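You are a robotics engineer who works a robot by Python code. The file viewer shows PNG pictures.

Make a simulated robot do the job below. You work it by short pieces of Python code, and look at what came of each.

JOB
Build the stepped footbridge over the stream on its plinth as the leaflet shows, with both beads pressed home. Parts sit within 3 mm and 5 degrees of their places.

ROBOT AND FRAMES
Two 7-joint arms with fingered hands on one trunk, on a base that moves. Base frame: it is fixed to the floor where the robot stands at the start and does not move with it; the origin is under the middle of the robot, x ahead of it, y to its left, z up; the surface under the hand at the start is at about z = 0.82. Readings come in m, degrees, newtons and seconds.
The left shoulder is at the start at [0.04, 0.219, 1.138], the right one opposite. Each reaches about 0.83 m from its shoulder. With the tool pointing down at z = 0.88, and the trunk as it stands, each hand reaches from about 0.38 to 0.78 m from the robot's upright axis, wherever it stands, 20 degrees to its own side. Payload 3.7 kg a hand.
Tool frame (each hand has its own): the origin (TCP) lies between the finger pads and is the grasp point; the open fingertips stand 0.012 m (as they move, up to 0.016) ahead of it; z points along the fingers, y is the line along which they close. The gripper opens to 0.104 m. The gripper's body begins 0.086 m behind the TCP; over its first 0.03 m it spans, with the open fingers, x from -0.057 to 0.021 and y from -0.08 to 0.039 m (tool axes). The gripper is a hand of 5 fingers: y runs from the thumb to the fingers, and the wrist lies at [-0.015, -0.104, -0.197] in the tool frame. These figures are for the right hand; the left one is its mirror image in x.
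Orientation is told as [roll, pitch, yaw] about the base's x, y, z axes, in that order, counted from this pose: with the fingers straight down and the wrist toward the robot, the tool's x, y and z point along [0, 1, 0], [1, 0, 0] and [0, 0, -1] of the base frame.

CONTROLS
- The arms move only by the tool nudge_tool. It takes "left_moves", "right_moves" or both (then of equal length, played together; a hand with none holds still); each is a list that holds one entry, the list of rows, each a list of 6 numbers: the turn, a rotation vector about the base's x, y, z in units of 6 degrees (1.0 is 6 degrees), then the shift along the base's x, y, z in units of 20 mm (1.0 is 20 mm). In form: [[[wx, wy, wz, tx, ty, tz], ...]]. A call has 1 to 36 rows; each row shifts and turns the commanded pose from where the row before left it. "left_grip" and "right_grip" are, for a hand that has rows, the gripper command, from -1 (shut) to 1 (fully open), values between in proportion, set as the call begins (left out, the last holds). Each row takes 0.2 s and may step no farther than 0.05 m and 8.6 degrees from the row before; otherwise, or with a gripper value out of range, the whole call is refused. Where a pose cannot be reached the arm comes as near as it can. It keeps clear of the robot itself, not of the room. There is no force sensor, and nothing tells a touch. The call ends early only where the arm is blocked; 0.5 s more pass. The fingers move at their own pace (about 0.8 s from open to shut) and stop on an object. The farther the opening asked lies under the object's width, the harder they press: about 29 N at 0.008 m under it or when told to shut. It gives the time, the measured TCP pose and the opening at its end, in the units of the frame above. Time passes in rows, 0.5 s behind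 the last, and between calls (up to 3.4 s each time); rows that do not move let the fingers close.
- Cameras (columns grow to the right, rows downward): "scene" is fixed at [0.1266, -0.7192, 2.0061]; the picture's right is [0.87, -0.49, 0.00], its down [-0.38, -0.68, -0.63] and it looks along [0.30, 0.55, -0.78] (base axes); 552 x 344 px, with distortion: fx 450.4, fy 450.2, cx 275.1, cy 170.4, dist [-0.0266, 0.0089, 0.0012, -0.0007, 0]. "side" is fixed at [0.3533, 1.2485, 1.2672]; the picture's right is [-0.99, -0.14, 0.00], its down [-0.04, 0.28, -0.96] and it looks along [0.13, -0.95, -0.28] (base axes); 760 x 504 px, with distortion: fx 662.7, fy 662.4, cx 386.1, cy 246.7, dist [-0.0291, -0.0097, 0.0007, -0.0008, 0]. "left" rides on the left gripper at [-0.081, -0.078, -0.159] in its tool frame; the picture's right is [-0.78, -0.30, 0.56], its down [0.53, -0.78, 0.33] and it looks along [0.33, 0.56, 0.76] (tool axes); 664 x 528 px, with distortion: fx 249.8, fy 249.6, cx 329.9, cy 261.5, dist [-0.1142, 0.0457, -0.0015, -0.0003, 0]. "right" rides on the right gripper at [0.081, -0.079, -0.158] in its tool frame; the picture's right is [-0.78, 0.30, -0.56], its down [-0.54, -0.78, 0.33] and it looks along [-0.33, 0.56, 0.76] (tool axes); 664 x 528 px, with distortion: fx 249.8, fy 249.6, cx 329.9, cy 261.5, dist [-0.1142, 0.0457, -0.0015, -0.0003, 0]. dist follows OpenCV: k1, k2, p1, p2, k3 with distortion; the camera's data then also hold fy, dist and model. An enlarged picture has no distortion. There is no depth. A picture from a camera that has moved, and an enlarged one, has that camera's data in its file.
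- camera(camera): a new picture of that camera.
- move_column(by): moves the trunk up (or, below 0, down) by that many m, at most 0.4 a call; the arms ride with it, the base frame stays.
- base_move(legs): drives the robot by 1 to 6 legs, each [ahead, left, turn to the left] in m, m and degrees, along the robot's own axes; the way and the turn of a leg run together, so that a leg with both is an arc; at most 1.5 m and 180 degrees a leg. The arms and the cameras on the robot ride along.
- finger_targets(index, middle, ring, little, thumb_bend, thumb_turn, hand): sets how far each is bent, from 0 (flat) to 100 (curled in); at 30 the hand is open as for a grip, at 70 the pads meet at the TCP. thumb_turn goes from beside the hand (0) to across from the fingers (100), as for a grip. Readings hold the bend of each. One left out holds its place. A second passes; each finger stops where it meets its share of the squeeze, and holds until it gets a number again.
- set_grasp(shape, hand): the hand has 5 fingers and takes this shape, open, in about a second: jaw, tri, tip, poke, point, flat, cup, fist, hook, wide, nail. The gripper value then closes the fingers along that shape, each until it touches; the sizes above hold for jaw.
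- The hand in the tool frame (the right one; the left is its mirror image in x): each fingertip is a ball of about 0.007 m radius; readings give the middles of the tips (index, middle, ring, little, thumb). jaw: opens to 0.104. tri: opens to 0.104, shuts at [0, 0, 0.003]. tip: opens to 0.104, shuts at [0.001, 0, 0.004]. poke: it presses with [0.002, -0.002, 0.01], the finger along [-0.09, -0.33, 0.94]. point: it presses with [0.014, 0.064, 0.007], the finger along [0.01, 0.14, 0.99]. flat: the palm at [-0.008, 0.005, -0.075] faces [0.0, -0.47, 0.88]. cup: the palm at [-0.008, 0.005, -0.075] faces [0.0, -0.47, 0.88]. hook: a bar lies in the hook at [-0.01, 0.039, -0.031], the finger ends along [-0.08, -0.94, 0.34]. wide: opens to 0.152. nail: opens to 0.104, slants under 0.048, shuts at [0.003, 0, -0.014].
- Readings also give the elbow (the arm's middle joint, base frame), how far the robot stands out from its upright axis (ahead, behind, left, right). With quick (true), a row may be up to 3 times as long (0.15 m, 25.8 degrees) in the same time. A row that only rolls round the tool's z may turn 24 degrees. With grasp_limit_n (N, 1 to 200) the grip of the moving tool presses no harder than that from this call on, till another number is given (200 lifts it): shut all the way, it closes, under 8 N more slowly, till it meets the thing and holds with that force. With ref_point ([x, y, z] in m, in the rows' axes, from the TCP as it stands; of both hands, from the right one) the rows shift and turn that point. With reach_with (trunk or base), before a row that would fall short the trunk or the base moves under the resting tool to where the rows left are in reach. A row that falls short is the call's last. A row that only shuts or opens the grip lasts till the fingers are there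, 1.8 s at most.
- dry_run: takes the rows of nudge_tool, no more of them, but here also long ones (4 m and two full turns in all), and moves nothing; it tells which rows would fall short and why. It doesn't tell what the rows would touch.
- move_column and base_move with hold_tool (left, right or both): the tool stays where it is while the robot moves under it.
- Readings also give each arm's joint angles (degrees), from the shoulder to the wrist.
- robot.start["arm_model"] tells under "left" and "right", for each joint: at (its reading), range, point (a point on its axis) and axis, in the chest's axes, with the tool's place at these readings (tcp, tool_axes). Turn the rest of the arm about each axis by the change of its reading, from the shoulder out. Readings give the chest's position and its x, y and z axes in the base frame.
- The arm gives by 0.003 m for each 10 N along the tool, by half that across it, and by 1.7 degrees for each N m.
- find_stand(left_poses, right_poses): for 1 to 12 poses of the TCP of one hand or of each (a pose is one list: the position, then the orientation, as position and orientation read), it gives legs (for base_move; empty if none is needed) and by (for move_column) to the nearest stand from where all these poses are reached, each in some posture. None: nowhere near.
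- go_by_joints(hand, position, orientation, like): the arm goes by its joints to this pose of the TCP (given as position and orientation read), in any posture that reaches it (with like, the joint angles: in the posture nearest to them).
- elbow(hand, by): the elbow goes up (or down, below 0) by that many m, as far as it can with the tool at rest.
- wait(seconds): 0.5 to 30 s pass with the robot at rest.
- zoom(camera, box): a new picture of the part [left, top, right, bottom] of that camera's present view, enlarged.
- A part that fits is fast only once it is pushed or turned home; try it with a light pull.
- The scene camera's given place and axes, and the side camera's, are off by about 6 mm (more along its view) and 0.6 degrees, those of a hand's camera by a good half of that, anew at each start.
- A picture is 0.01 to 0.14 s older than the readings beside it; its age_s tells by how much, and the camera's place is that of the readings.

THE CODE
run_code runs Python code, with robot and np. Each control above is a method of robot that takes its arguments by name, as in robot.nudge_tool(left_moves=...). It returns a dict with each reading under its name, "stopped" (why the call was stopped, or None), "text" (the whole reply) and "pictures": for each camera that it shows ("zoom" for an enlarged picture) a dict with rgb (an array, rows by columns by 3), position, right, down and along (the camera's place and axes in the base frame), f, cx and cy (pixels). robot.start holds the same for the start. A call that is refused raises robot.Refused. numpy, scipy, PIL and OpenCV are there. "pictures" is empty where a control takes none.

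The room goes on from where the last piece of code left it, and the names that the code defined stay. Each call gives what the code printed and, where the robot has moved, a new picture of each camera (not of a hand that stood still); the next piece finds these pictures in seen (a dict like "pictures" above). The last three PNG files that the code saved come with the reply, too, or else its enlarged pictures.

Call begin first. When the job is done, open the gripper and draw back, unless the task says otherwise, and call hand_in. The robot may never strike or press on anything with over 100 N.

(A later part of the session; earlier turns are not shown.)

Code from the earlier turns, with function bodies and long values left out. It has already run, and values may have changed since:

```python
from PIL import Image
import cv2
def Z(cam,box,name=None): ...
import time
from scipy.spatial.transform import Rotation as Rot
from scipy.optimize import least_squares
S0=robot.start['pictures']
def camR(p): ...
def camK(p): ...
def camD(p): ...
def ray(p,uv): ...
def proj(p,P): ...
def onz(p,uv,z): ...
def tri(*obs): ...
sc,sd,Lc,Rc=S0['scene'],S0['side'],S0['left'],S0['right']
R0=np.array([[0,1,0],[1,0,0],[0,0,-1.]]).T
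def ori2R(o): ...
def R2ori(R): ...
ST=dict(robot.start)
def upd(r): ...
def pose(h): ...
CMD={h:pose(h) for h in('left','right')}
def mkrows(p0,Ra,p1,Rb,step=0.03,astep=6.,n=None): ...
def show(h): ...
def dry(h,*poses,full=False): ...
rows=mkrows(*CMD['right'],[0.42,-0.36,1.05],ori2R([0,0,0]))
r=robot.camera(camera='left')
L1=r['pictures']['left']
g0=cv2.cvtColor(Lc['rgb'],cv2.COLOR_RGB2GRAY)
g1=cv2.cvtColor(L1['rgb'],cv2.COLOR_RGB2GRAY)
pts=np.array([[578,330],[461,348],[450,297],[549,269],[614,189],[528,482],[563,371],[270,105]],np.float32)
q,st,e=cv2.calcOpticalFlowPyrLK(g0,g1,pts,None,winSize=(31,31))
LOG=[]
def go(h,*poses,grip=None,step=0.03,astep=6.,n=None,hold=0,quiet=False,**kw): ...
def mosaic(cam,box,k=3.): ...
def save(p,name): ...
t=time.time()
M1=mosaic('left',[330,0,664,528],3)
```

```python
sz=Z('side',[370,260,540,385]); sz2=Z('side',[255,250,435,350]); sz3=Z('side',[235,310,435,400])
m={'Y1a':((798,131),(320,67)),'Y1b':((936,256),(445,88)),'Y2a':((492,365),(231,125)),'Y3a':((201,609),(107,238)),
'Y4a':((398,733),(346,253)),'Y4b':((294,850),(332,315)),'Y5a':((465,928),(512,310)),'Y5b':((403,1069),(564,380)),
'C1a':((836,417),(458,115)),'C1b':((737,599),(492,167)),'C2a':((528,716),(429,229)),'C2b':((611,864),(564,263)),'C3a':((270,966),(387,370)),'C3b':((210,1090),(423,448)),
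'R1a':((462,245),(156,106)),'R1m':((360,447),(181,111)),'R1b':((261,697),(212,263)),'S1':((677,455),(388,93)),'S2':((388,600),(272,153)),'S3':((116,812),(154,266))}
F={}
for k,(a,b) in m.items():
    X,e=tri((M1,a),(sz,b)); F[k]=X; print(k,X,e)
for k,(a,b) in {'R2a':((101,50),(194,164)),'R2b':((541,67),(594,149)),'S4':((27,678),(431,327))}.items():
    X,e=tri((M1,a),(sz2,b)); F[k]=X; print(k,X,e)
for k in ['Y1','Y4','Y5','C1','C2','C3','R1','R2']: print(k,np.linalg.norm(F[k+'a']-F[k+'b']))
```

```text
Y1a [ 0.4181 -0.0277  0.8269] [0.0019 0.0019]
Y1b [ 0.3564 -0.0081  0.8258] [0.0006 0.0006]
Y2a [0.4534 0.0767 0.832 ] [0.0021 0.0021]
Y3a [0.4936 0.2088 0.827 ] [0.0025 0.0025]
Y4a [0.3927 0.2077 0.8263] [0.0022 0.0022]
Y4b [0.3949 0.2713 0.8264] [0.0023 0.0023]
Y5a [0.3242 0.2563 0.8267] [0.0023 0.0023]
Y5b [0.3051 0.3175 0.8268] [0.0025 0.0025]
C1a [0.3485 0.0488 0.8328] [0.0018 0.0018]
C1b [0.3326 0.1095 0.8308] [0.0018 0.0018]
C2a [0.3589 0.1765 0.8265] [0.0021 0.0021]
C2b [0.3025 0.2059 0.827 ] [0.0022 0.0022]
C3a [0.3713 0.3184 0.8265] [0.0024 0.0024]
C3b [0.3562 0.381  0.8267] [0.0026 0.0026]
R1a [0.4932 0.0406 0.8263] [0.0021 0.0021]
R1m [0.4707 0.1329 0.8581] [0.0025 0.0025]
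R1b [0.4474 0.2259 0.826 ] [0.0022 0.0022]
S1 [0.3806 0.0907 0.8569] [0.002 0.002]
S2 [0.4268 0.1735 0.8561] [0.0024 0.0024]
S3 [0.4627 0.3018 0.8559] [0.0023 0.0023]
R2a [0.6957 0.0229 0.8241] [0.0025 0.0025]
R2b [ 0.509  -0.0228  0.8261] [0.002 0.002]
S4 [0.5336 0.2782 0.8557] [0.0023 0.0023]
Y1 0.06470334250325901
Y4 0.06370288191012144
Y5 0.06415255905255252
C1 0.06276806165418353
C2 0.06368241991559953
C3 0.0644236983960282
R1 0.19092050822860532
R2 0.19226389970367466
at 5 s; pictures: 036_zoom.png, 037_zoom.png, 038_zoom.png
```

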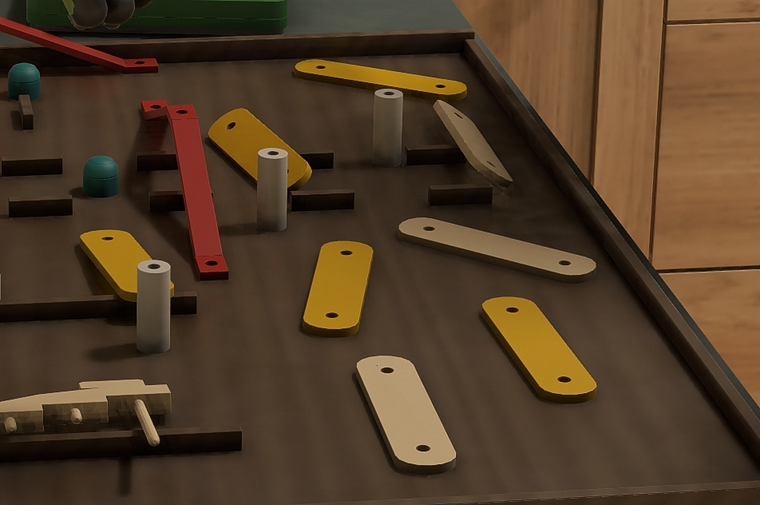

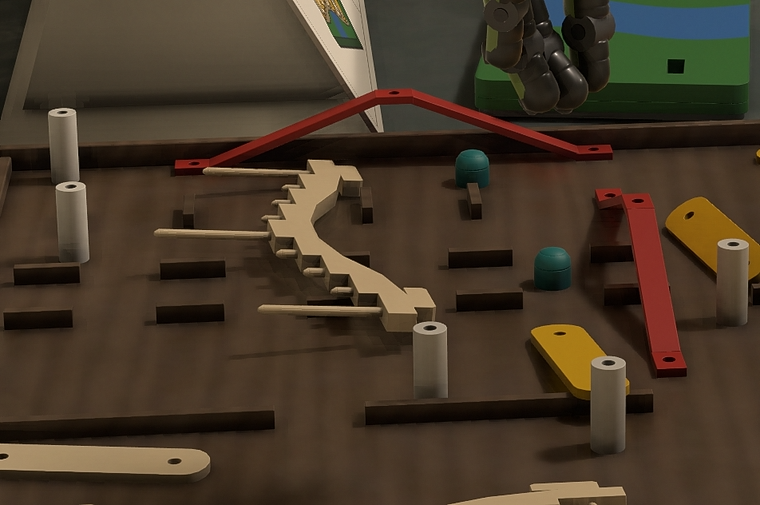

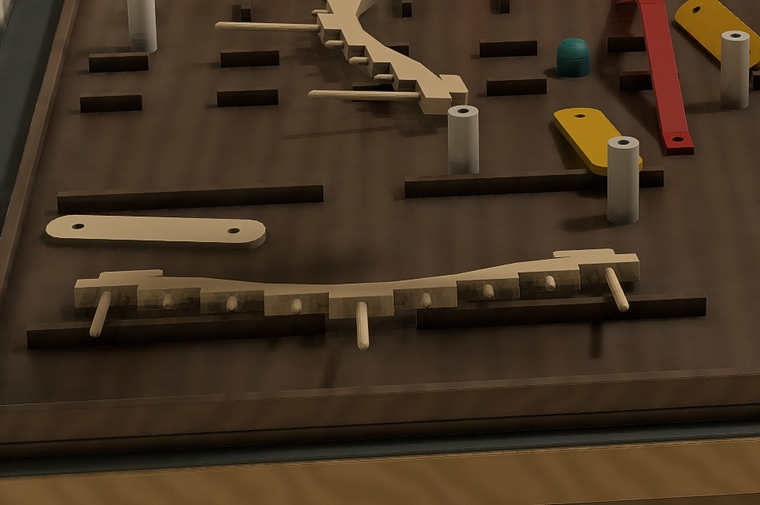

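```python
def rect(p,C,ex,ey,half,res):
    hx,hy=(half,half) if np.isscalar(half) else half
    u=np.arange(-hx,hx+res/2,res);v=np.arange(-hy,hy+res/2,res);U,V=np.meshgrid(u,v)
    P=np.array(C)+U[...,None]*np.array(ex)+V[...,None]*np.array(ey)
    Q=(P-p['position'])@camR(p).T
    if 'dist' in p: uv=proj(p,P.reshape(-1,3)).reshape(*U.shape,2)
    else: uv=np.stack([Q[...,0]/Q[...,2]*p['f']+p['cx'],Q[...,1]/Q[...,2]*p['f']+p['cy']],-1)
    return cv2.remap(p['rgb'],uv[...,0].astype(np.float32),uv[...,1].astype(np.float32),cv2.INTER_CUBIC)
from scipy import ndimage as ndi
def basis(n):
    n=np.array(n,float)/np.linalg.norm(n); a=np.array([1,0,0.]) if abs(n[0])<0.9 else np.array([0,1,0.])
    ex=a-n*(a@n);ex/=np.linalg.norm(ex);return ex,np.cross(n,ex)
def findhole(p,C,n=(0,0,1),search=0.008,r0=0.0024,ret=False):
    res=0.0001;ex,ey=basis(n);half=search+0.005
    im=rect(p,C,ex,ey,half,res); g=np.log(im[...,0].astype(np.float32)+12)
    k=np.arange(-45,46)*res;rr=np.hypot(*np.meshgrid(k,k))
    kin=(rr<r0*0.85).astype(np.float32);kout=((rr>r0*1.25)&(rr<r0*1.75)).astype(np.float32)
    mi=cv2.filter2D(g,-1,kin/kin.sum());mo=cv2.filter2D(g,-1,kout/kout.sum());so=np.sqrt(np.maximum(cv2.filter2D(g*g,-1,kout/kout.sum())-mo*mo,0))
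    s=mo-mi-2*so; s[:50]=s[-50:]=-9;s[:,:50]=s[:,-50:]=-9
    y,x=np.unravel_index(s.argmax(),s.shape);sc_=s.max()
    if sc_<0.15: return None
    gl=im[...,0].astype(np.float32);c=np.array([x,y],float);th=np.linspace(0,2*np.pi,48,endpoint=False);rs=np.arange(12,40,0.25)
    for it in range(3):
        pr=ndi.map_coordinates(gl,[c[1]+np.outer(np.sin(th),rs),c[0]+np.outer(np.cos(th),rs)],order=1)
        d=ndi.gaussian_filter1d(pr,6,axis=1,order=1);re=rs[d.argmax(1)]
        E=c+np.c_[np.cos(th),np.sin(th)]*re[:,None]
        f=least_squares(lambda q:np.hypot(*(E-q[:2]).T)-q[2],[*c,re.mean()],loss='soft_l1',f_scale=0.7);c=f.x[:2]
    rms=np.sqrt(np.median(f.fun**2))
    P=np.array(C)+(c[0]*res-half)*ex+(c[1]*res-half)*ey
    if not(0.75*r0<f.x[2]*res<1.3*r0) or rms>2.5: return None
    return dict(uv=proj(p,P),P=P,r=f.x[2]*res,rms=rms,s=sc_)
def inside(p,uv,m=0):
    H,W=p['rgb'].shape[:2]; return m<uv[0]<W-m and m<uv[1]<H-m
def tiles_for(cam,pts,k=3.5,marg=0.2):
    base=robot.camera(camera=cam)['pictures'][cam];H,W=base['rgb'].shape[:2];tw,th=W/k,H/k
    Rm=camR(base);uv={}
    for n,P in pts.items():
        q=Rm@(P-base['position'])
        if q[2]>0.03 and np.hypot(q[0],q[1])/q[2]<1.6:
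            u=proj(base,P)
            if inside(base,u,10): uv[n]=u
    todo=set(uv);out={}
    while todo:
        best=None
        for a in todo:
          for b in todo:
            c=np.array([uv[a][0]+tw*(0.5-marg)-0.01,uv[b][1]+th*(0.5-marg)-0.01])
            s=[n for n in todo if abs(uv[n][0]-c[0])<=tw*(0.5-marg) and abs(uv[n][1]-c[1])<=th*(0.5-marg)]
            if best is None or len(s)>len(best): best=s
        U=np.array([uv[n] for n in best]);c=(U.min(0)+U.max(0))/2
        c=np.clip(c,[tw/2,th/2],[W-tw/2,H-th/2])
        t=Z(cam,[c[0]-tw/2,c[1]-th/2,c[0]+tw/2,c[1]+th/2])
        for n in best: out[n]=t
        todo-=set(best)
    return base,out
F['Y2b']=onz(M1,(457,531),0.833);F['Y3b']=onz(M1,(160,744),0.832)
F['R2m']=(F['R2a']+F['R2b'])/2+[0,0,0.032]
F['C4a']=onz(sz3,(78,227),0.826);F['C4b']=onz(sz3,(234,231),0.826)
F['S5']=onz(sz2,(71,186),0.856);F['S6']=onz(sz2,(62,112),0.856)
print({k:F[k] for k in ['C4a','C4b','S5','S6']})
VIEWS=[]
def observe(cam,names=None,k=3.5,search=0.008):
    base,T=tiles_for(cam,{n:F[n] for n in (names or F)},k); ob={}
    for n,t in T.items():
        h=findhole(t,F[n],search=search)
        if h and inside(t,h['uv'],8): ob[n]=((h['uv']-[t['cx'],t['cy']])/t['f'],h['r'],h['rms'])
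    v=dict(cam=cam,pos=np.array(base['position']),R=camR(base),ob=ob,tcp=pose(cam) if cam in CMD else None,cmd=CMD.get(cam))
    VIEWS.append(v); print(cam,len(T),'predicted',len(ob),'found'); return v
t=time.time(); v=observe('left'); print(time.time()-t)
for n,o in v['ob'].items(): print(n,o[0],round(o[1]*1000,2),round(o[2],2))
save(np.zeros((8,8,3),np.uint8),'blank.png')
```

```text
{'C4a': array([0.6829, 0.3486, 0.826 ]), 'C4b': array([0.6189, 0.3435, 0.826 ]), 'S5': array([0.7195, 0.1422, 0.856 ]), 'S6': array([0.7548, 0.0433, 0.856 ])}
left 28 predicted 24 found
9.31572151184082
S2 [ 0.4952 -0.3218] 2.49 0.16
Y4b [0.3707 0.0123] 2.42 0.18
Y3a [ 0.2463 -0.3093] 2.39 0.17
Y3b [ 0.1908 -0.1296] 2.41 0.26
R1b [ 0.3265 -0.1918] 2.53 0.47
Y4a [ 0.5101 -0.1445] 2.44 0.14
S3 [ 0.1333 -0.0384] 2.49 0.13
R1m [ 0.4578 -0.5252] 2.57 0.2
R1a [ 0.5947 -0.7946] 2.54 0.38
Y2b [ 0.588  -0.4137] 2.24 1.86
S1 [ 0.8822 -0.514 ] 2.5 0.21
C3a [0.3382 0.1675] 2.41 0.41
C2a [ 0.6836 -0.1672] 2.46 0.16
C2b [0.7938 0.0309] 2.49 0.13
Y5a [0.5991 0.1165] 2.47 0.24
C4a [-0.3016 -0.2535] 2.39 0.39
S4 [ 0.0146 -0.2179] 2.45 0.25
S5 [-0.1477 -0.8056] 2.37 0.36
R2a [ 0.114  -1.0551] 2.48 0.59
R2b [ 0.7002 -1.0324] 2.53 0.32
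Y1a [ 1.0433 -0.9468] 2.44 0.33
Y5b [0.5165 0.304 ] 2.45 0.26
C3b [0.2587 0.3319] 2.42 0.38
Y1b [ 1.2276 -0.7806] 2.46 0.15
at 5 s; pictures: blank.png
```

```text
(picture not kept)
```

```python
def mir(h,v): v=np.array(v,float); return v*np.array([-1,1,1]) if h=='left' else v
def shelfd(P):
    u=((P[0]-0.615)+0.255*P[1])/np.hypot(1,0.255); dz=max(1.245-P[2],P[2]-1.6,0); return np.hypot(max(-u,0),dz)
def clear(h,p,R):
    R=ori2R(R) if np.ndim(R)==1 else R; p=np.array(p,float)
    w=p+R@mir(h,[-0.015,-0.104,-0.197]);c=p+R@mir(h,[0.081,-0.079,-0.158])
    return round(shelfd(w)-0.07,3),round(shelfd(c)-0.04,3),w.round(3),c.round(3)
PL=[([0.44,0.30,0.95],[0,10,-45]),([0.40,0.22,0.94],[15,0,-10]),([0.46,0.36,0.95],[-15,15,-70]),([0.52,0.25,0.95],[0,20,-20]),([0.42,0.40,0.98],[-10,-10,-30]),([0.50,0.20,0.95],[10,15,15]),([0.45,0.33,0.97],[0,0,0])]
for q in PL: print(clear('left',*q))
dry('left',*PL[:4])
```

```text
(np.float64(0.074), np.float64(0.188), array([0.402, 0.359, 1.162]), array([0.347, 0.278, 1.119]))
(np.float64(0.216), np.float64(0.285), array([0.291, 0.202, 1.134]), array([0.302, 0.116, 1.072]))
(np.float64(0.018), np.float64(0.107), array([0.504, 0.431, 1.157]), array([0.414, 0.377, 1.138]))
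(np.float64(0.018), np.float64(0.111), array([0.497, 0.274, 1.171]), array([0.473, 0.181, 1.125]))
(np.float64(0.11), np.float64(0.192), array([0.327, 0.51 , 1.15 ]), array([0.301, 0.408, 1.133]))
(np.float64(0.066), np.float64(0.131), array([0.457, 0.168, 1.167]), array([0.489, 0.086, 1.107]))
(np.float64(0.122), np.float64(0.17), array([0.346, 0.345, 1.167]), array([0.371, 0.249, 1.128]))
every row is in reach
left fingertips at the last pose, as now bent (base frame): [[0.568, 0.225, 0.928], [0.575, 0.24, 0.927], [0.583, 0.255, 0.93], [0.591, 0.268, 0.949], [0.467, 0.268, 0.969]]
at 5 s; pictures: scene, side
```

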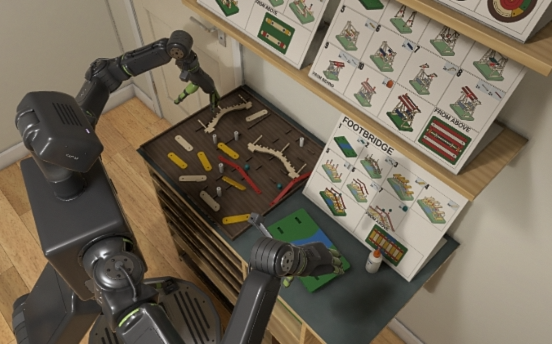

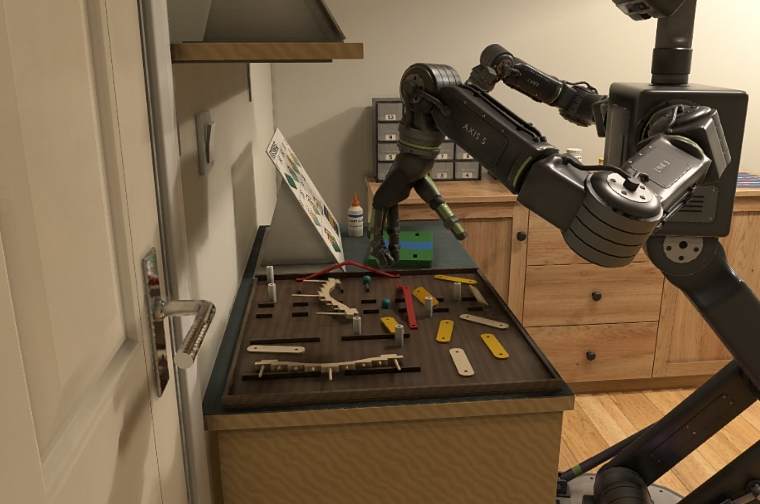

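```python
PL[2]=([0.44,0.35,0.94],[-15,15,-70]);PL[3]=([0.50,0.24,0.94],[0,20,-20])
for q in PL:
    r=go('left',q)
    if r['stopped']: break
    observe('left')
save(np.zeros((8,8,3),np.uint8),'blank.png')
```

```text
left at [0.4412 0.2981 0.95  ] [-0.3, 10.1, -45.2] err mm [ 1.2 -1.9  0. ] deg [-0.1  0.3 -0.1] w 0.1039
left 30 predicted 24 found
left at [0.4013 0.2165 0.9413] [14.8, -0.3, -9.8] err mm [ 1.3 -3.5  1.3] deg [-0.2 -0.3  0.2] w 0.1039
left 29 predicted 23 found
left at [0.4413 0.3474 0.9409] [-15.2, 14.7, -69.8] err mm [ 1.3 -2.6  0.9] deg [-0.3  0.1  0.3] w 0.1039
left 30 predicted 21 found
left at [0.4989 0.2389 0.9408] [-0.2, 19.9, -20.3] err mm [-1.1 -1.1  0.8] deg [-0.2 -0.  -0.2] w 0.1039
left 29 predicted 24 found
left at [0.4201 0.4007 0.9808] [-9.9, -10.1, -30.2] err mm [0.1 0.7 0.8] deg [ 0.  -0.1 -0.2] w 0.1039
left 30 predicted 25 found
left at [0.5005 0.1968 0.9504] [10.0, 14.8, 15.0] err mm [ 0.5 -3.2  0.4] deg [ 0.1 -0.2  0. ] w 0.1039
left 27 predicted 21 found
left at [0.4485 0.331  0.9714] [0.2, -0.3, 0.1] err mm [-1.5  1.   1.4] deg [ 0.2 -0.3  0.1] w 0.1039
left 24 predicted 23 found
at 20 s; pictures: scene, left, side, blank.png
```

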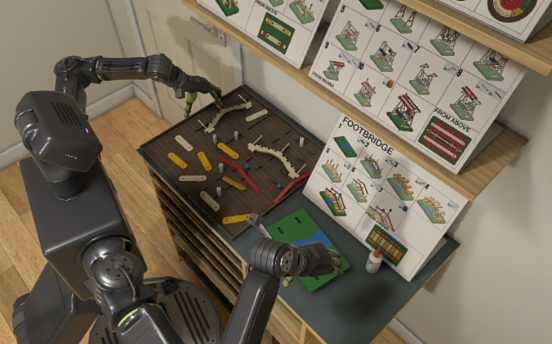

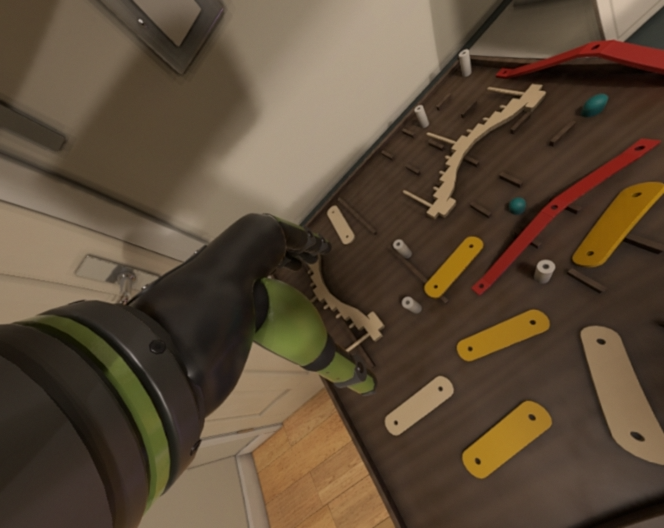

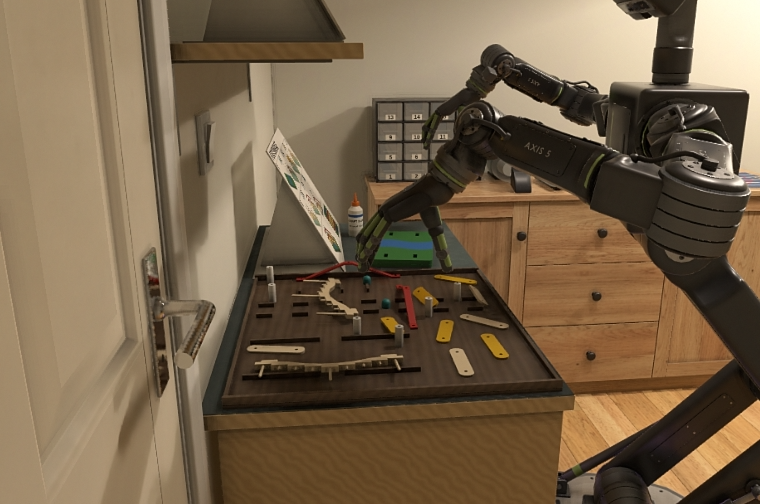

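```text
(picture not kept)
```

```python
go('left',([0.33,0.50,1.0],[0,0,0]))
observe('scene',k=6,search=0.012); observe('side',k=6,search=0.012)
PR=[([0.45,-0.12,0.98],[0,0,10]),([0.46,0.0,0.95],[0,20,25]),([0.46,0.05,0.95],[10,10,60]),([0.42,0.12,0.95],[-15,0,30]),([0.50,0.03,0.95],[15,15,80]),([0.52,0.02,0.95],[-10,20,0]),([0.44,-0.05,0.96],[0,-10,45])]
for q in PR: print(clear('right',*q))
dry('right',*PR)
```

```text
left at [0.33   0.4994 0.9968] [0.2, -0.4, 0.1] err mm [ 0.  -0.6 -3.2] deg [ 0.2 -0.4  0.1] w 0.1039
scene 30 predicted 1 found
side 30 predicted 24 found
(np.float64(0.232), np.float64(0.243), array([ 0.35 , -0.153,  1.177]), array([ 0.358, -0.054,  1.138]))
(np.float64(0.122), np.float64(0.18), array([ 0.439, -0.026,  1.171]), array([0.407, 0.065, 1.125]))
(np.float64(0.105), np.float64(0.198), array([ 0.468, -0.034,  1.157]), array([0.391, 0.034, 1.131]))
(np.float64(0.218), np.float64(0.274), array([0.312, 0.1  , 1.144]), array([0.292, 0.184, 1.082]))
(np.float64(0.04), np.float64(0.145), array([ 0.555, -0.033,  1.157]), array([0.458, 0.006, 1.138]))
(np.float64(0.064), np.float64(0.12), array([0.49 , 0.039, 1.17 ]), array([0.494, 0.127, 1.11 ]))
(np.float64(0.241), np.float64(0.305), array([ 0.354, -0.157,  1.136]), array([ 0.308, -0.067,  1.102]))
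right hand would fall short: row 15, 16, 17, 18 (row 15: joint 7 at its end (1 is at the shoulder); short by 0.007 m and 4.0 degrees; another posture of the arm reaches the last pose; with reach_with the robot looks for a place from which the rows are in reach)
right fingertips at the last pose, as now bent (base frame): [[0.476, -0.007, 0.968], [0.489, -0.018, 0.968], [0.501, -0.03, 0.972], [0.507, -0.045, 0.99], [0.399, -0.092, 0.949]]
at 22 s; pictures: scene, left, side, 139_zoom.png, 140_zoom.png, 141_zoom.png
```

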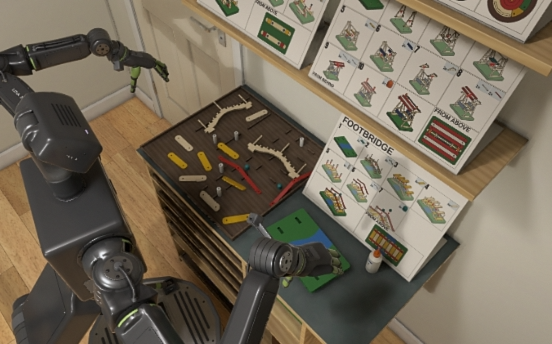

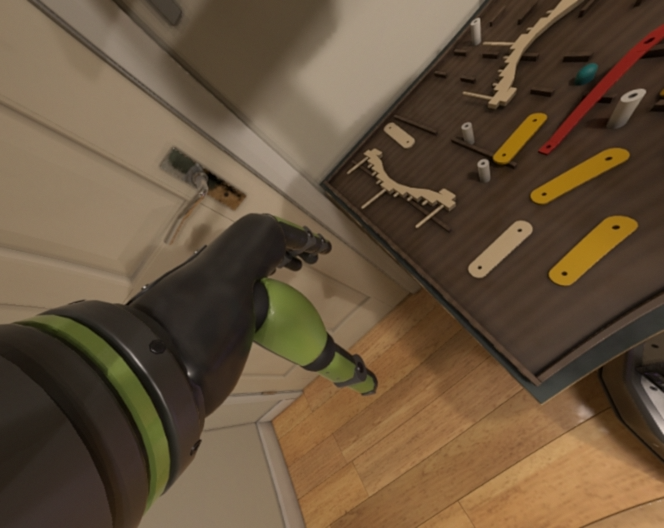

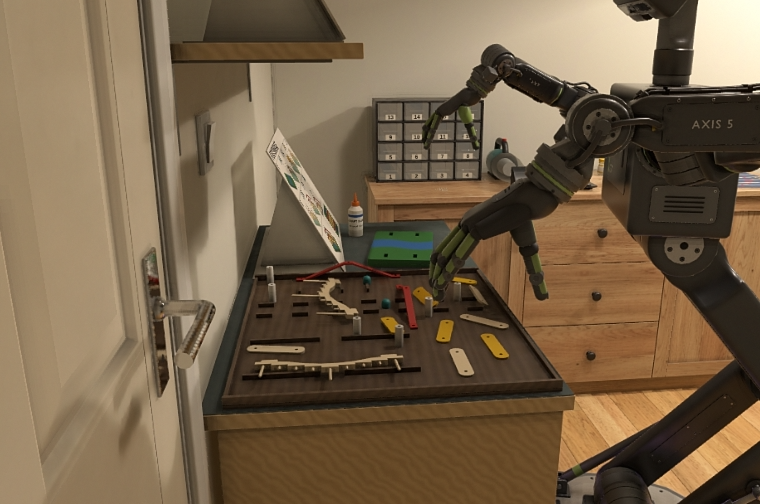

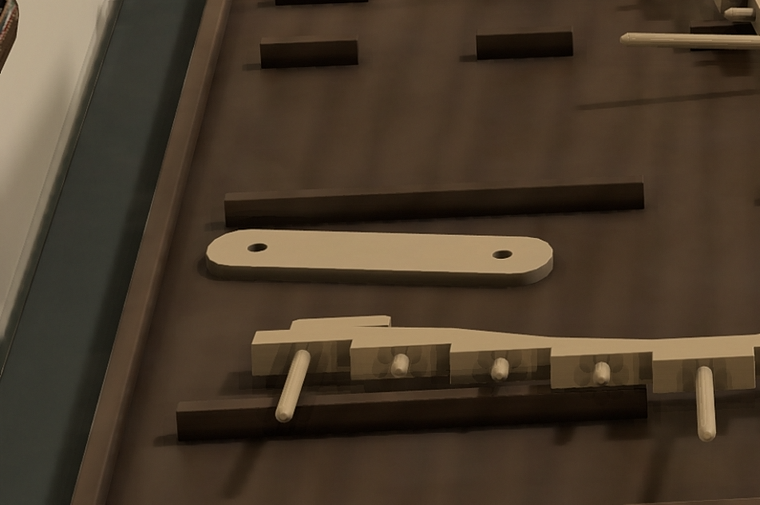

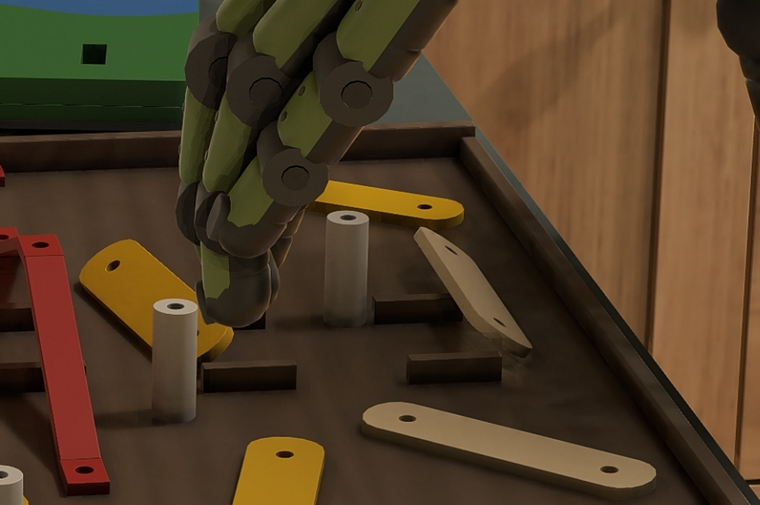

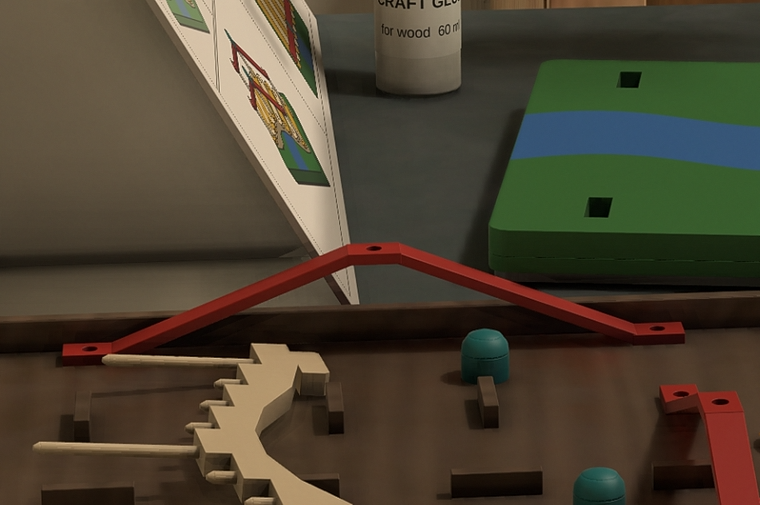

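```python
PR=[([0.45,-0.12,0.98],[0,0,10]),([0.46,0.0,0.95],[0,20,25]),([0.46,0.05,0.95],[10,10,60]),([0.42,0.12,0.95],[-15,0,30]),([0.48,0.03,0.95],[15,15,80]),([0.52,0.05,0.95],[-5,10,25]),([0.44,-0.05,0.96],[0,-10,45])]
r=dry('right',*PR)
if 'every row' in r['text']:
  for q in PR:
    r=go('right',q)
    if r['stopped']: break
    print(ST['right_joint angles'])
    observe('right')
save(np.zeros((8,8,3),np.uint8),'blank.png')
```

```text
right hand would fall short: row 15, 16, 17, 18 (row 15: joint 7 at its end (1 is at the shoulder); short by 0.003 m and 2.0 degrees; another posture of the arm reaches the last pose; with reach_with the robot looks for a place from which the rows are in reach)
right fingertips at the last pose, as now bent (base frame): [[0.476, -0.006, 0.968], [0.489, -0.018, 0.968], [0.501, -0.03, 0.972], [0.508, -0.044, 0.99], [0.399, -0.092, 0.949]]
at 22 s; pictures: scene, side, blank.png
```

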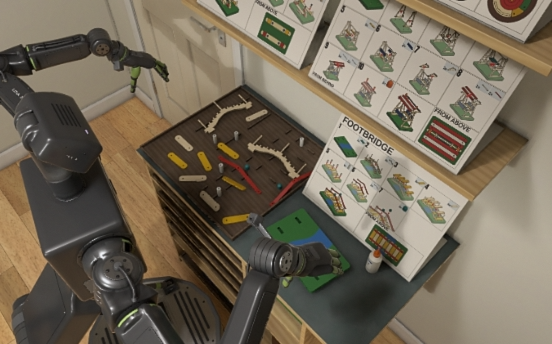

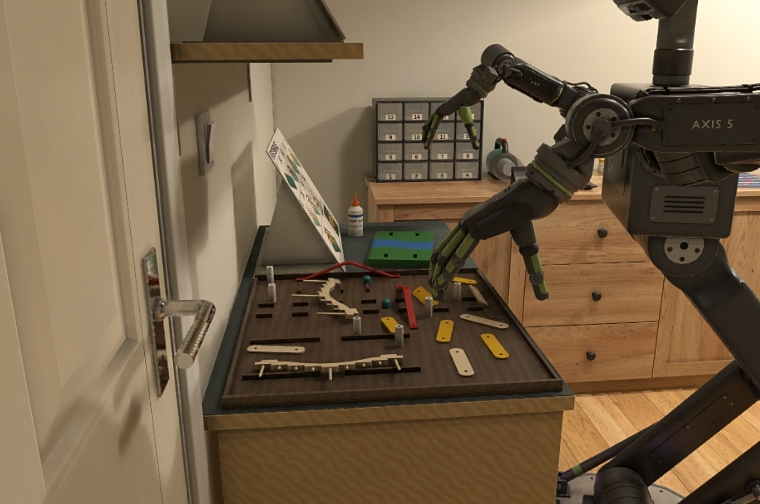

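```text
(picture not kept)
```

```python
AM=robot.start['arm_model']
def chest(): return np.array(ST['chest position']),np.array(ST['chest axes']).T
def fk(h,q,ch=None,allp=False):
    m=AM[h];R=np.eye(3);t=np.zeros(3);pts=[]
    for i in range(7):
        a=np.array(m['axis'][i]);a=a/np.linalg.norm(a);c=np.array(m['point'][i]);pts.append(R@c+t)
        Ri=Rot.from_rotvec(a*np.radians(q[i]-m['at'][i])).as_matrix(); t=t+R@(c-Ri@c);R=R@Ri
    cp,cR=ch or chest()
    p=cR@(R@np.array(m['tcp'])+t)+cp; Rt=cR@R@np.array(m['tool_axes']).T
    return (p,Rt,np.array(pts)@cR.T+cp) if allp else (p,Rt)
for h in CMD:
    p,R=fk(h,ST[h+'_joint angles']); print(p-pose(h)[0],R2ori(R),ST[h+'_orientation'],ST[h+'_joint angles'])
def ik(h,p,R,q0=None,ch=None,w=0.00002):
    R=ori2R(R) if np.ndim(R)==1 else R
    q0=np.array(ST[h+'_joint angles'] if q0 is None else q0,float);rg=np.array(AM[h]['range'])
    def f(q):
        a,A=fk(h,q,ch);return np.r_[a-p,0.2*Rot.from_matrix(A@R.T).as_rotvec(),w*(q-q0)]
    s=least_squares(f,np.clip(q0,rg[:,0]+3.1,rg[:,1]-3.1),bounds=(rg[:,0]+3,rg[:,1]-3),x_scale=50)
    return s.x.round(1),round(float(np.linalg.norm(s.fun[:6]))*1000,1)
q=np.array(ST['right_joint angles']);qf=q.copy();qf[4]+=180;qf[5]*=-1;qf[6]+=180
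print(qf,fk('right',qf)[0],R2ori(fk('right',qf)[1]))
for p_,o_ in PR: print(ik('right',p_,o_,qf),ik('right',p_,o_,q))
```

```text
[-0.0026 -0.0015  0.0032] [ 0.2421 -0.428   0.0552] [0.2, -0.4, 0.1] [62.0, 116.9, -61.3, 117.3, 99.6, -50.1, 4.3]
[-0.0032 -0.0014  0.0009] [ 0.0391 -0.1203 -0.0454] [-0.1, 0.0, 0.0] [74.8, 83.3, -49.9, 121.4, -100.8, 82.7, -143.2]
[ 74.8  83.3 -49.9 121.4  79.2 -82.7  36.8] [ 0.4146 -0.3607  1.0533] [ 0.0414 -0.1245 -0.0351]
(array([ 75.6,  42.6, -64.9, 123.9,  55.4, -92.8,  62.4]), 0.0) (array([  75.6,   42.6,  -64.9,  123.9, -124.5,   92.8, -117.6]), 0.0)
(array([ 81.3,  16.9, -72.7,  93.5,  69.6, -93.8,  47.3]), 0.0) (array([  81.3,   16.9,  -72.7,   93.5, -110.4,   93.8, -132.7]), 0.0)
(array([ 76.6,  15.2, -67.6,  87.2,  80.3, -79.6,  11.6]), 0.0) (array([  76.6,   15.2,  -67.6,   87.2,  -99.7,   79.6, -168.4]), 0.0)
(array([ 82.7,  -2.2, -82.3, 100.4,  44.4, -97.5,  60.7]), 0.0) (array([  82.7,   -2.2,  -82.3,  100.4, -135.6,   97.5, -119.3]), 0.0)
(array([ 77.9,   7.8, -63.9,  66.2,  89.5, -91.6, -17.4]), 0.0) (array([  87.5,   17. ,  -81.6,   88. ,  -90. ,   74.7, -169. ]), 67.4)
(array([ 82.7,   7.8, -75.3,  82.2,  58.4, -86.7,  43.6]), 0.0) (array([  82.7,    7.8,  -75.3,   82.2, -121.6,   86.7, -136.4]), 0.0)
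(array([ 67.3,  43.2, -63.8, 123.8,  57.8, -66.6,  32. ]), 0.0) (array([  67.3,   43.2,  -63.8,  123.9, -122.2,   66.6, -148. ]), 0.0)
at 22 s; pictures: none, as the robot has not moved
```

```python
r=upd(robot.go_by_joints(hand='right',position=[0.42,-0.36,1.05],orientation=[0,0,0],like=[float(x) for x in qf])); print(r['stopped']); show('right')
CMD['right']=(np.array([0.42,-0.36,1.05]),ori2R([0,0,0]))
r=dry('right',*PR)
if 'every row' in r['text']:
  for q in PR:
    r=go('right',q)
    if r['stopped']: break
    print(ST['right_joint angles'])
    observe('right')
save(np.zeros((8,8,3),np.uint8),'blank.png')
```

```text
None
right pos [ 0.4198 -0.3604  1.0487] ori [-0.3, -0.1, 0.0] w 0.1038 elbow [0.0975, -0.5329, 1.133] J [67.4, 82.6, -43.1, 121.4, 77.8, -82.7, 36.5]
every row is in reach
right fingertips at the last pose, as now bent (base frame): [[0.477, -0.005, 0.967], [0.489, -0.016, 0.966], [0.501, -0.029, 0.97], [0.508, -0.043, 0.989], [0.399, -0.091, 0.948]]
right at [ 0.4498 -0.1174  0.9795] [-0.1, 0.1, 10.0] err mm [-0.2  2.6 -0.5] deg [-0.1  0.1  0. ] w 0.1038
[73.6, 41.8, -62.1, 124.7, 54.8, -95.1, 61.8]
right 14 predicted 12 found
right at [0.4608 0.0016 0.9484] [-0.1, 20.1, 24.9] err mm [ 0.8  1.6 -1.6] deg [-0.1  0.1 -0.1] w 0.1038
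[78.2, 16.2, -68.5, 94.4, 66.6, -97.2, 46.5]
right 23 predicted 19 found
right at [0.4589 0.0502 0.9489] [9.9, 9.8, 59.9] err mm [-1.1  0.2 -1.1] deg [ 0.1 -0.2 -0.1] w 0.1038
[73.0, 14.6, -62.8, 89.1, 76.5, -83.2, 11.8]
right 30 predicted 23 found
right at [0.4205 0.1188 0.9496] [-15.1, 0.0, 29.7] err mm [ 0.5 -1.2 -0.4] deg [-0.1 -0.  -0.3] w 0.1038
[81.6, -2.0, -81.0, 101.7, 43.3, -99.3, 60.5]
right 29 predicted 21 found
right at [0.4796 0.0297 0.9493] [14.8, 14.7, 80.0] err mm [-0.4 -0.3 -0.7] deg [ 0.3 -0.2  0.1] w 0.1038
[77.8, 9.2, -63.9, 68.7, 90.0, -91.3, -16.4]
right 30 predicted 23 found
right at [0.521  0.0498 0.9484] [-4.9, 10.1, 24.9] err mm [ 1.  -0.2 -1.6] deg [ 0.   0.1 -0.1] w 0.1038
[82.3, 8.5, -75.1, 83.6, 58.1, -86.9, 44.2]
right 24 predicted 20 found
right at [ 0.4394 -0.0488  0.9612] [-0.1, -9.7, 45.0] err mm [-0.6  1.2  1.2] deg [-0.3  0.1 -0. ] w 0.1038
[69.3, 44.1, -66.3, 124.8, 57.6, -65.7, 33.8]
right 30 predicted 25 found
at 43 s; pictures: scene, right, side, blank.png
```

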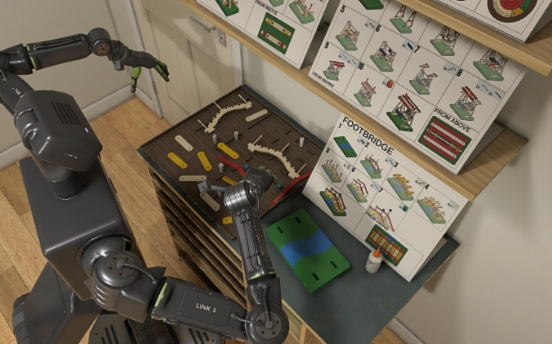

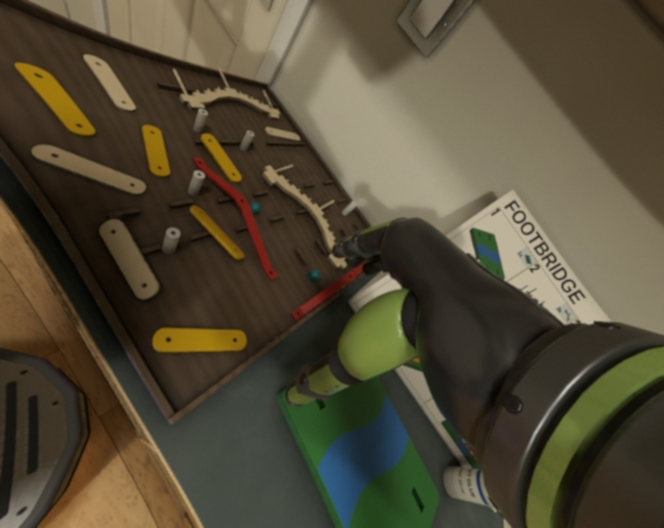

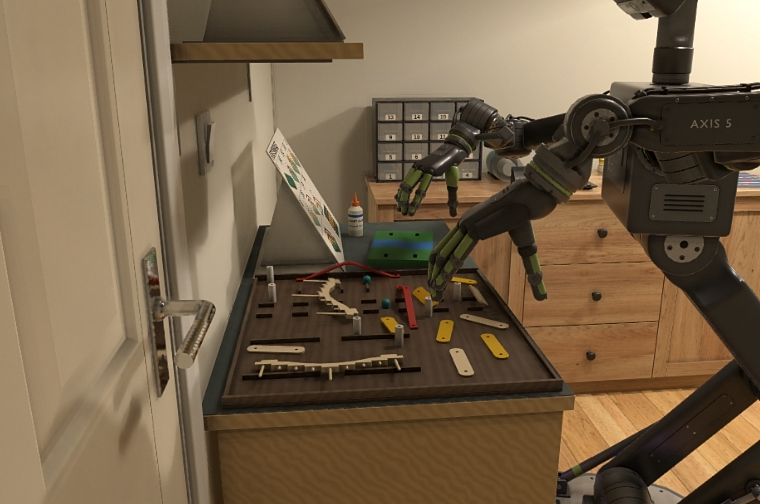

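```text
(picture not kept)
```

```python
def rv(x): return Rot.from_rotvec(x).as_matrix()
def lg(R): return Rot.from_matrix(R).as_rotvec()
VV=[v for v in VIEWS if len(v['ob'])>6]
names=[n for n in F if sum(n in v['ob'] for v in VV)>=3]; print(set(F)-set(names))
HE0={}
for h in CMD:
    vs=[v for v in VV if v['cam']==h]
    ts=np.array([v['tcp'][1].T@(v['pos']-v['tcp'][0]) for v in vs]); Rs=Rot.from_matrix([v['tcp'][1].T@v['R'].T for v in vs])
    HE0[h]=(ts.mean(0),Rs.mean().as_matrix()); print(h,ts.mean(0),ts.std(0),(Rs*Rs.mean().inv()).as_rotvec(degrees=True).std(0))
nV=len(VV);nP=len(names)
def unpack(x):
    cams=[(v['pos']+x[6*i:6*i+3],v['R']@rv(x[6*i+3:6*i+6])) for i,v in enumerate(VV)]
    P={n:F[n]+x[6*nV+3*j:6*nV+3*j+3] for j,n in enumerate(names)}
    o=6*nV+3*nP;HE={h:(HE0[h][0]+x[o+6*k:o+6*k+3],rv(x[o+6*k+3:o+6*k+6])@HE0[h][1]) for k,h in enumerate(('left','right'))}
    return cams,P,HE
def resid(x,det=False):
    cams,P,HE=unpack(x);r=[];D=[]
    for v,(c,R) in zip(VV,cams):
        ns=[n for n in v['ob'] if n in P];Q=(np.array([P[n] for n in ns])-c)@R.T
        e=(Q[:,:2]/Q[:,2:]-np.array([v['ob'][n][0] for n in ns]))*Q[:,2:]; r.append(e.ravel()/0.00012)
        if v['cam'] in HE:
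            t,Rc=HE[v['cam']];Rt=R.T@Rc.T;pt=c-Rt@t
            a=pt-v['tcp'][0];b=lg(Rt@v['tcp'][1].T)
            r.append(np.r_[a/0.001,b/0.003]); D.append((v['cam'],np.sqrt((e**2).mean())*1000,a*1000,np.degrees(b),(pt-v['cmd'][0])*1000,np.degrees(lg(Rt@v['cmd'][1].T))))
        else: D.append((v['cam'],np.sqrt((e**2).mean())*1000,(c-v['pos'])*1000))
    o=6*nV+3*nP
    for k in(0,1): r.append(np.r_[x[o+6*k:o+6*k+3]/0.003,x[o+6*k+3:o+6*k+6]/0.005])
    for k in ['Y1','Y4','Y5','C2','C3','C4']: r.append([(np.linalg.norm(P[k+'a']-P[k+'b'])-0.064)/0.0002])
    return D if det else np.concatenate(r)
s=least_squares(resid,np.zeros(6*nV+3*nP+12),loss='soft_l1',x_scale=0.001,max_nfev=60)
np.set_printoptions(precision=2)
for d in resid(s.x,True): print(d[0],round(d[1],3),*d[2:])
np.set_printoptions(precision=4)
cams,P,HE=unpack(s.x); print(s.x[-12:])
for n in names: print(n,P[n])
for k in ['Y1','Y2','Y3','Y4','Y5','C1','C2','C3','C4','R1','R2']:
    if k+'a' in P and k+'b' in P: print(k,np.linalg.norm(P[k+'a']-P[k+'b']))
```

```text
set()
left [-0.0807 -0.079  -0.1593] [0.0007 0.0014 0.0008] [0.0964 0.0827 0.0694]
right [ 0.0814 -0.0779 -0.1597] [0.001  0.0006 0.0011] [0.0899 0.0933 0.111 ]
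left 0.025 [-0.59  0.32 -0.38] [-0.06 -0.03  0.  ] [ 2.11 -2.58 -0.88] [-0.3  -0.16  0.09]
left 0.025 [ 0.03  0.34 -0.3 ] [-0.15 -0.02  0.1 ] [ 1.23 -1.56 -0.3 ] [-0.29  0.26 -0.05]
left 0.019 [-0.53  0.13  0.46] [-0.04 -0.02  0.  ] [ 0.77 -3.37  1.76] [-0.29 -0.28  0.2 ]
left 0.027 [-0.09 -0.16 -0.03] [ 0.04  0.02 -0.11] [ 1.21 -2.76  0.87] [-0.31  0.1   0.14]
left 0.024 [ 0.28 -0.44 -0.1 ] [0.04 0.03 0.1 ] [-0.82 -1.54  0.7 ] [-0.17  0.   -0.13]
left 0.029 [ 0.23 -0.17  0.46] [ 0.03 -0.06  0.  ] [0.33 0.53 1.26] [ 0.07 -0.19 -0.18]
left 0.031 [ 0.11 -0.22  0.45] [ 0.1   0.03 -0.03] [ 0.61 -3.42  0.85] [ 0.15 -0.16 -0.03]
left 0.021 [-0.02  0.17 -0.06] [-0.03 -0.01 -0.09] [-1.52  1.17  1.34] [ 0.17 -0.31  0.01]
side 1.876 [-6.15 -3.14  2.75]
right 0.022 [ 0.11 -0.68  0.03] [-0.11  0.03 -0.01] [-0.09  1.92 -0.47] [-0.23  0.11 -0.01]
right 0.032 [ 0.47 -0.6   0.58] [ 0.04  0.06 -0.01] [ 1.27  1.   -1.02] [-0.09  0.12 -0.08]
right 0.028 [ 0.25  0.12 -0.12] [-0.01  0.05  0.01] [-0.85  0.32 -1.22] [ 0.12 -0.14 -0.07]
right 0.034 [-0.19  1.22 -0.21] [ 0.06 -0.01 -0.02] [ 0.31  0.02 -0.61] [-0.03 -0.05 -0.32]
right 0.084 [-0.1  -0.7  -0.83] [-0.03  0.18 -0.03] [-0.5  -1.   -1.53] [ 0.23 -0.06  0.02]
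right 0.024 [0.   0.69 0.6 ] [ 0.07 -0.12  0.14] [ 1.    0.49 -1.  ] [0.12 0.01 0.02]
right 0.028 [-0.05  0.21 -0.56] [-0.02 -0.09 -0.07] [-0.65  1.41  0.64] [-0.31  0.06 -0.09]
[ 0.0001 -0.0027 -0.0033 -0.0089 -0.0002  0.0005 -0.0014  0.0031  0.0014 -0.0017  0.0074 -0.0008]
Y1a [ 0.4177 -0.0307  0.8307]
Y1b [ 0.3572 -0.0098  0.8308]
Y2a [0.4531 0.0745 0.8362]
Y3a [0.4928 0.2076 0.832 ]
Y4a [0.392  0.2061 0.8308]
Y4b [0.3943 0.27   0.8308]
Y5a [0.3235 0.255  0.8308]
Y5b [0.3045 0.316  0.8308]
C1a [0.3479 0.0465 0.8364]
C1b [0.3324 0.1086 0.8364]
C2a [0.3584 0.1748 0.8308]
C2b [0.3017 0.2045 0.8309]
C3a [0.3706 0.3172 0.8308]
C3b [0.3555 0.3794 0.8308]
R1a [0.4931 0.0386 0.8307]
R1m [0.47   0.1316 0.8627]
R1b [0.4468 0.2247 0.8307]
S1 [0.3796 0.0889 0.8608]
S2 [0.426  0.1723 0.8607]
S3 [0.4617 0.3006 0.8607]
R2a [0.6951 0.0215 0.8305]
R2b [ 0.5091 -0.0254  0.8307]
S4 [0.5328 0.2768 0.8606]
Y2b [0.424  0.1315 0.836 ]
Y3b [0.4695 0.2668 0.8386]
R2m [ 0.6021 -0.002   0.8626]
C4a [0.6794 0.347  0.8305]
C4b [0.6156 0.3423 0.8306]
S5 [0.7165 0.1417 0.8605]
S6 [0.7519 0.0425 0.8605]
Y1 0.06395383361127617
Y2 0.06395702333169102
Y3 0.06397453858951158
Y4 0.06395318325060598
Y5 0.06394855043147904
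C1 0.06394817932689408
C2 0.0639569667176392
C3 0.0639742784645907
C4 0.06395155010638864
R1 0.19176962708213818
R2 0.19181120878187857
at 43 s; pictures: none, as the robot has not moved
```

```python
VV=[v for v in VV if v['cam']!='side']; nV=len(VV)
_r0=resid
def resid2(x):
    cams,P,HE=unpack(x)
    return np.r_[_r0(x),[(np.linalg.norm(P[k+'a']-P[k+'b'])-0.192)/0.00001 for k in('R1','R2')],[(np.linalg.norm(P[k+'a']-P[k+'b'])-0.064)/0.00001 for k in('Y1','Y4','Y5','C2','C3','C4')]]
s=least_squares(resid2,np.zeros(6*nV+3*nP+12),loss='soft_l1',x_scale=0.001,max_nfev=60)
cams,P,HE=unpack(s.x); print(s.x[-12:]); F.update(P); print(HE)
for n in names: print(n,F[n],end='; ')
FIX={}
def calpose(cam):
    if cam in FIX: return FIX[cam]
    if cam in HE:
        p,R=pose(cam); base=robot.camera(camera=cam)['pictures'][cam]
        # second, independent reading of the same pose: through the camera's own data
        t,Rc=HE[cam]; c1=p+R@t; R1=(R@Rc).T
        Rt=camR(base).T@HE0[cam][1].T; pt=base['position']-Rt@HE0[cam][0]
        return c1,R1
def setpose(p,c,R):
    p=dict(p);p['position']=np.array(c);p['right'],p['down'],p['along']=R; return p
def pnp(obs,c0,R0_,sp=0.0005,sr=0.0015):
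    X=np.array([o[0] for o in obs]);U=np.array([o[1] for o in obs])
    def f(x):
        Q=(X-c0-x[:3])@(R0_@rv(x[3:])).T
        return np.r_[((Q[:,:2]/Q[:,2:]-U)*Q[:,2:]).ravel()/0.00006,x[:3]/sp,x[3:]/sr]
    s=least_squares(f,np.zeros(6),loss='soft_l1',x_scale=0.001)
    return c0+s.x[:3],R0_@rv(s.x[3:]),np.abs(s.fun[:-6]).reshape(-1,2).max(1)*0.06
# side camera from hand-picked pixels, then refined
ob=[(F[k],(np.array(b)-[sz['cx'],sz['cy']])/sz['f']) for k,(a,b) in m.items()]+[(F[k],(np.array(b)-[sz2['cx'],sz2['cy']])/sz2['f']) for k,b in {'R2a':(194,164),'R2b':(594,149),'S4':(431,327),'S5':(71,186),'S6':(62,112),'R2m':(393,93)}.items()]+[(F[k],(np.array(b)-[sz3['cx'],sz3['cy']])/sz3['f']) for k,b in {'C4a':(78,227),'C4b':(234,231)}.items()]
c,R,e=pnp(ob,sd['position'],camR(sd),0.01,0.02); print('\nside',c-sd['position'],e.round(2)); FIX['side']=(c,R)
def sub(cam,pts,k=3.5,search=0.003,cp=None):
    base,T=tiles_for(cam,pts,k); c,R=cp or calpose(cam); out={}
    for n,t in T.items():
        t=setpose(t,c,R); h=findhole(t,pts[n],search=search)
        if h and inside(t,h['uv'],8): out[n]=(pts[n],(h['uv']-[t['cx'],t['cy']])/t['f'])
    return out
o=sub('side',F,6); c,R,e=pnp(list(o.values()),sd['position'],camR(sd),0.01,0.02); print('side',len(o),c-sd['position'],e.round(2)); FIX['side']=(c,R)
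for h in CMD:
    for v in VV:
        if v['cam']==h: print(h,((v['tcp'][1].T@(v['pos']-v['tcp'][0])-HE0[h][0])*1000).round(1),end=' ')
save(np.zeros((8,8,3),np.uint8),'blank.png')
```

```text
[ 0.0001 -0.0028 -0.0035 -0.0089 -0.0001  0.0005 -0.0015  0.0029  0.0012 -0.0017  0.0074 -0.0007]
{'left': (array([-0.0806, -0.0818, -0.1627]), array([[-0.7755,  0.5351,  0.335 ],
       [-0.2914, -0.7741,  0.562 ],
       [ 0.56  ,  0.3383,  0.7563]])), 'right': (array([ 0.0799, -0.075 , -0.1584]), array([[-0.7797, -0.5328, -0.3289],
       [ 0.2953, -0.7761,  0.5572],
       [-0.5521,  0.3374,  0.7625]]))}
Y1a [ 0.4176 -0.031   0.8306]; Y1b [ 0.3571 -0.01    0.8307]; Y2a [0.4531 0.0744 0.8361]; Y3a [0.4929 0.2076 0.8319]; Y4a [0.392  0.2061 0.8307]; Y4b [0.3942 0.27   0.8307]; Y5a [0.3234 0.255  0.8308]; Y5b [0.3044 0.3162 0.8308]; C1a [0.3477 0.0464 0.8363]; C1b [0.3323 0.1085 0.8363]; C2a [0.3583 0.1748 0.8307]; C2b [0.3016 0.2045 0.8308]; C3a [0.3706 0.3173 0.8308]; C3b [0.3554 0.3795 0.8308]; R1a [0.4931 0.0384 0.8306]; R1m [0.47   0.1316 0.8626]; R1b [0.4468 0.2247 0.8306]; S1 [0.3796 0.0888 0.8607]; S2 [0.426  0.1723 0.8606]; S3 [0.4617 0.3007 0.8606]; R2a [0.6953 0.0213 0.8304]; R2b [ 0.5091 -0.0256  0.8306]; S4 [0.5329 0.2769 0.8606]; Y2b [0.424  0.1314 0.8359]; Y3b [0.4696 0.2669 0.8385]; R2m [ 0.6023 -0.0022  0.8625]; C4a [0.6795 0.3471 0.8305]; C4b [0.6157 0.3424 0.8306]; S5 [0.7167 0.1417 0.8604]; S6 [0.7522 0.0423 0.8604]; 
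side [-0.0059 -0.002   0.004 ] [0.21 2.39 0.18 0.17 0.17 0.1  0.09 0.26 0.18 1.36 0.22 0.18 0.01 0.02 0.33 0.39 0.23 0.33 0.34 0.16 0.37 0.38 0.38 0.15 0.07 0.38 0.28 0.14]
side 24 [-0.0062 -0.0024  0.0033] [0.02 0.01 0.01 0.04 0.03 0.06 0.01 0.05 0.02 0.01 0.02 0.04 0.04 0.03 0.03 0.04 0.03 0.02 0.13 0.07 0.22 0.01 0.02 0.04]
left [ 0.3 -0.2  0.8] left [-0.1 -2.4 -0.5] left [ 1.1 -0.2  1. ] left [-1.3 -1.6 -0.2] left [-0.6  0.8  0. ] left [ 0.   0.3 -1.6] left [ 0.4  2.  -0.5] left [0.2 1.5 0.9] right [-1.1  1.   0.2] right [-0.7 -0.3 -2.2] right [-0.9  0.7 -0.8] right [ 1.  -0.4  0.6] right [-0.3 -0.6  1.1] right [ 1.5 -0.8 -0.2] right [0.7 0.3 1.2]
at 43 s; pictures: blank.png
```

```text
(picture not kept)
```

```python
def calpose(cam):
    if cam in FIX: return FIX[cam]
    p,R=pose(cam);t,Rc=HE[cam]; return p+R@t,(R@Rc).T
CP={}
def locate(cam,names=None,k=3.5,verbose=True):
    c0,Ra=calpose(cam)
    o=sub(cam,{n:F[n] for n in (names or F) if n in F},k)
    if len(o)>=3:
        c,R,e=pnp(list(o.values()),c0,Ra)
        if verbose: print('locate',cam,len(o),'shift',((c-c0)*1000).round(2),'maxres',e.max().round(2))
    else: c,R=c0,Ra; print('locate: only',len(o))
    CP[cam]=(c,R,ST['time']); return c,R
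def cp(cam):
    if cam in CP and CP[cam][2]==ST['time']: return CP[cam][:2]
    return calpose(cam)
def tcpv(h):
    c,R=cp(h);t,Rc=HE[h];Rt=R.T@Rc.T; return c-Rt@t,Rt
def look(cam,P,size=None,k=None,name=None):
    base=setpose(S0[cam],*cp(cam));H,W=base['rgb'].shape[:2];u=proj(base,P)
    if k is None:
        dep=camR(base)[2]@(np.array(P)-base['position']); k=np.clip(H/(2*size/dep*base['f']),1.2,6.5)
    tw,th=W/k,H/k;c=np.clip(u,[tw/2,th/2],[W-tw/2,H-th/2])
    t=setpose(Z(cam,[c[0]-tw/2,c[1]-th/2,c[0]+tw/2,c[1]+th/2]),*cp(cam))
    if name: save(t,name)
    return t
def ortho(ps,C,ex,ey,half,res,name=None,grid=0.01):
    ps=ps if isinstance(ps,list) else [ps]; im=None
    for p in ps:
        a=rect(p,C,ex,ey,half,res)
        q=dict(p);q['rgb']=np.full_like(p['rgb'],255);q['rgb'][:3]=0;q['rgb'][-3:]=0;q['rgb'][:,:3]=0;q['rgb'][:,-3:]=0;mk=rect(q,C,ex,ey,half,res)[...,0]>250
        if im is None: im=a
        else: im[mk]=a[mk]
    if name:
        o=im.copy();hx,hy=(half,half) if np.isscalar(half) else half
        if grid:
            for i in range(-int(hx/grid),int(hx/grid)+1):
                for j in range(-int(hy/grid),int(hy/grid)+1):
                    cv2.circle(o,(int(round((hx+i*grid)/res)),int(round((hy+j*grid)/res))),1 if (i or j) else 3,(0,255,255),-1)
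        save(o,name)
    return im
go('right',([0.52,0.02,0.94],[-10,20,0]))
locate('right')
A1=[look('right',[0.625,y,0.838],0.055) for y in (0.05,0.125,0.20)]
ortho(A1,[0.625,0.125,0.838],[0,-1,0],[-1,0,0],(0.13,0.07),0.0002,'o1.png')
```

```text
right at [0.5204 0.0191 0.9392] [-10.1, 20.5, 0.1] err mm [ 0.4 -0.9 -0.8] deg [-0.1  0.5  0.1] w 0.1038
locate right 13 shift [ 0.38 -0.52 -0.82] maxres 0.12
at 46 s; pictures: scene, right, side, o1.png
```

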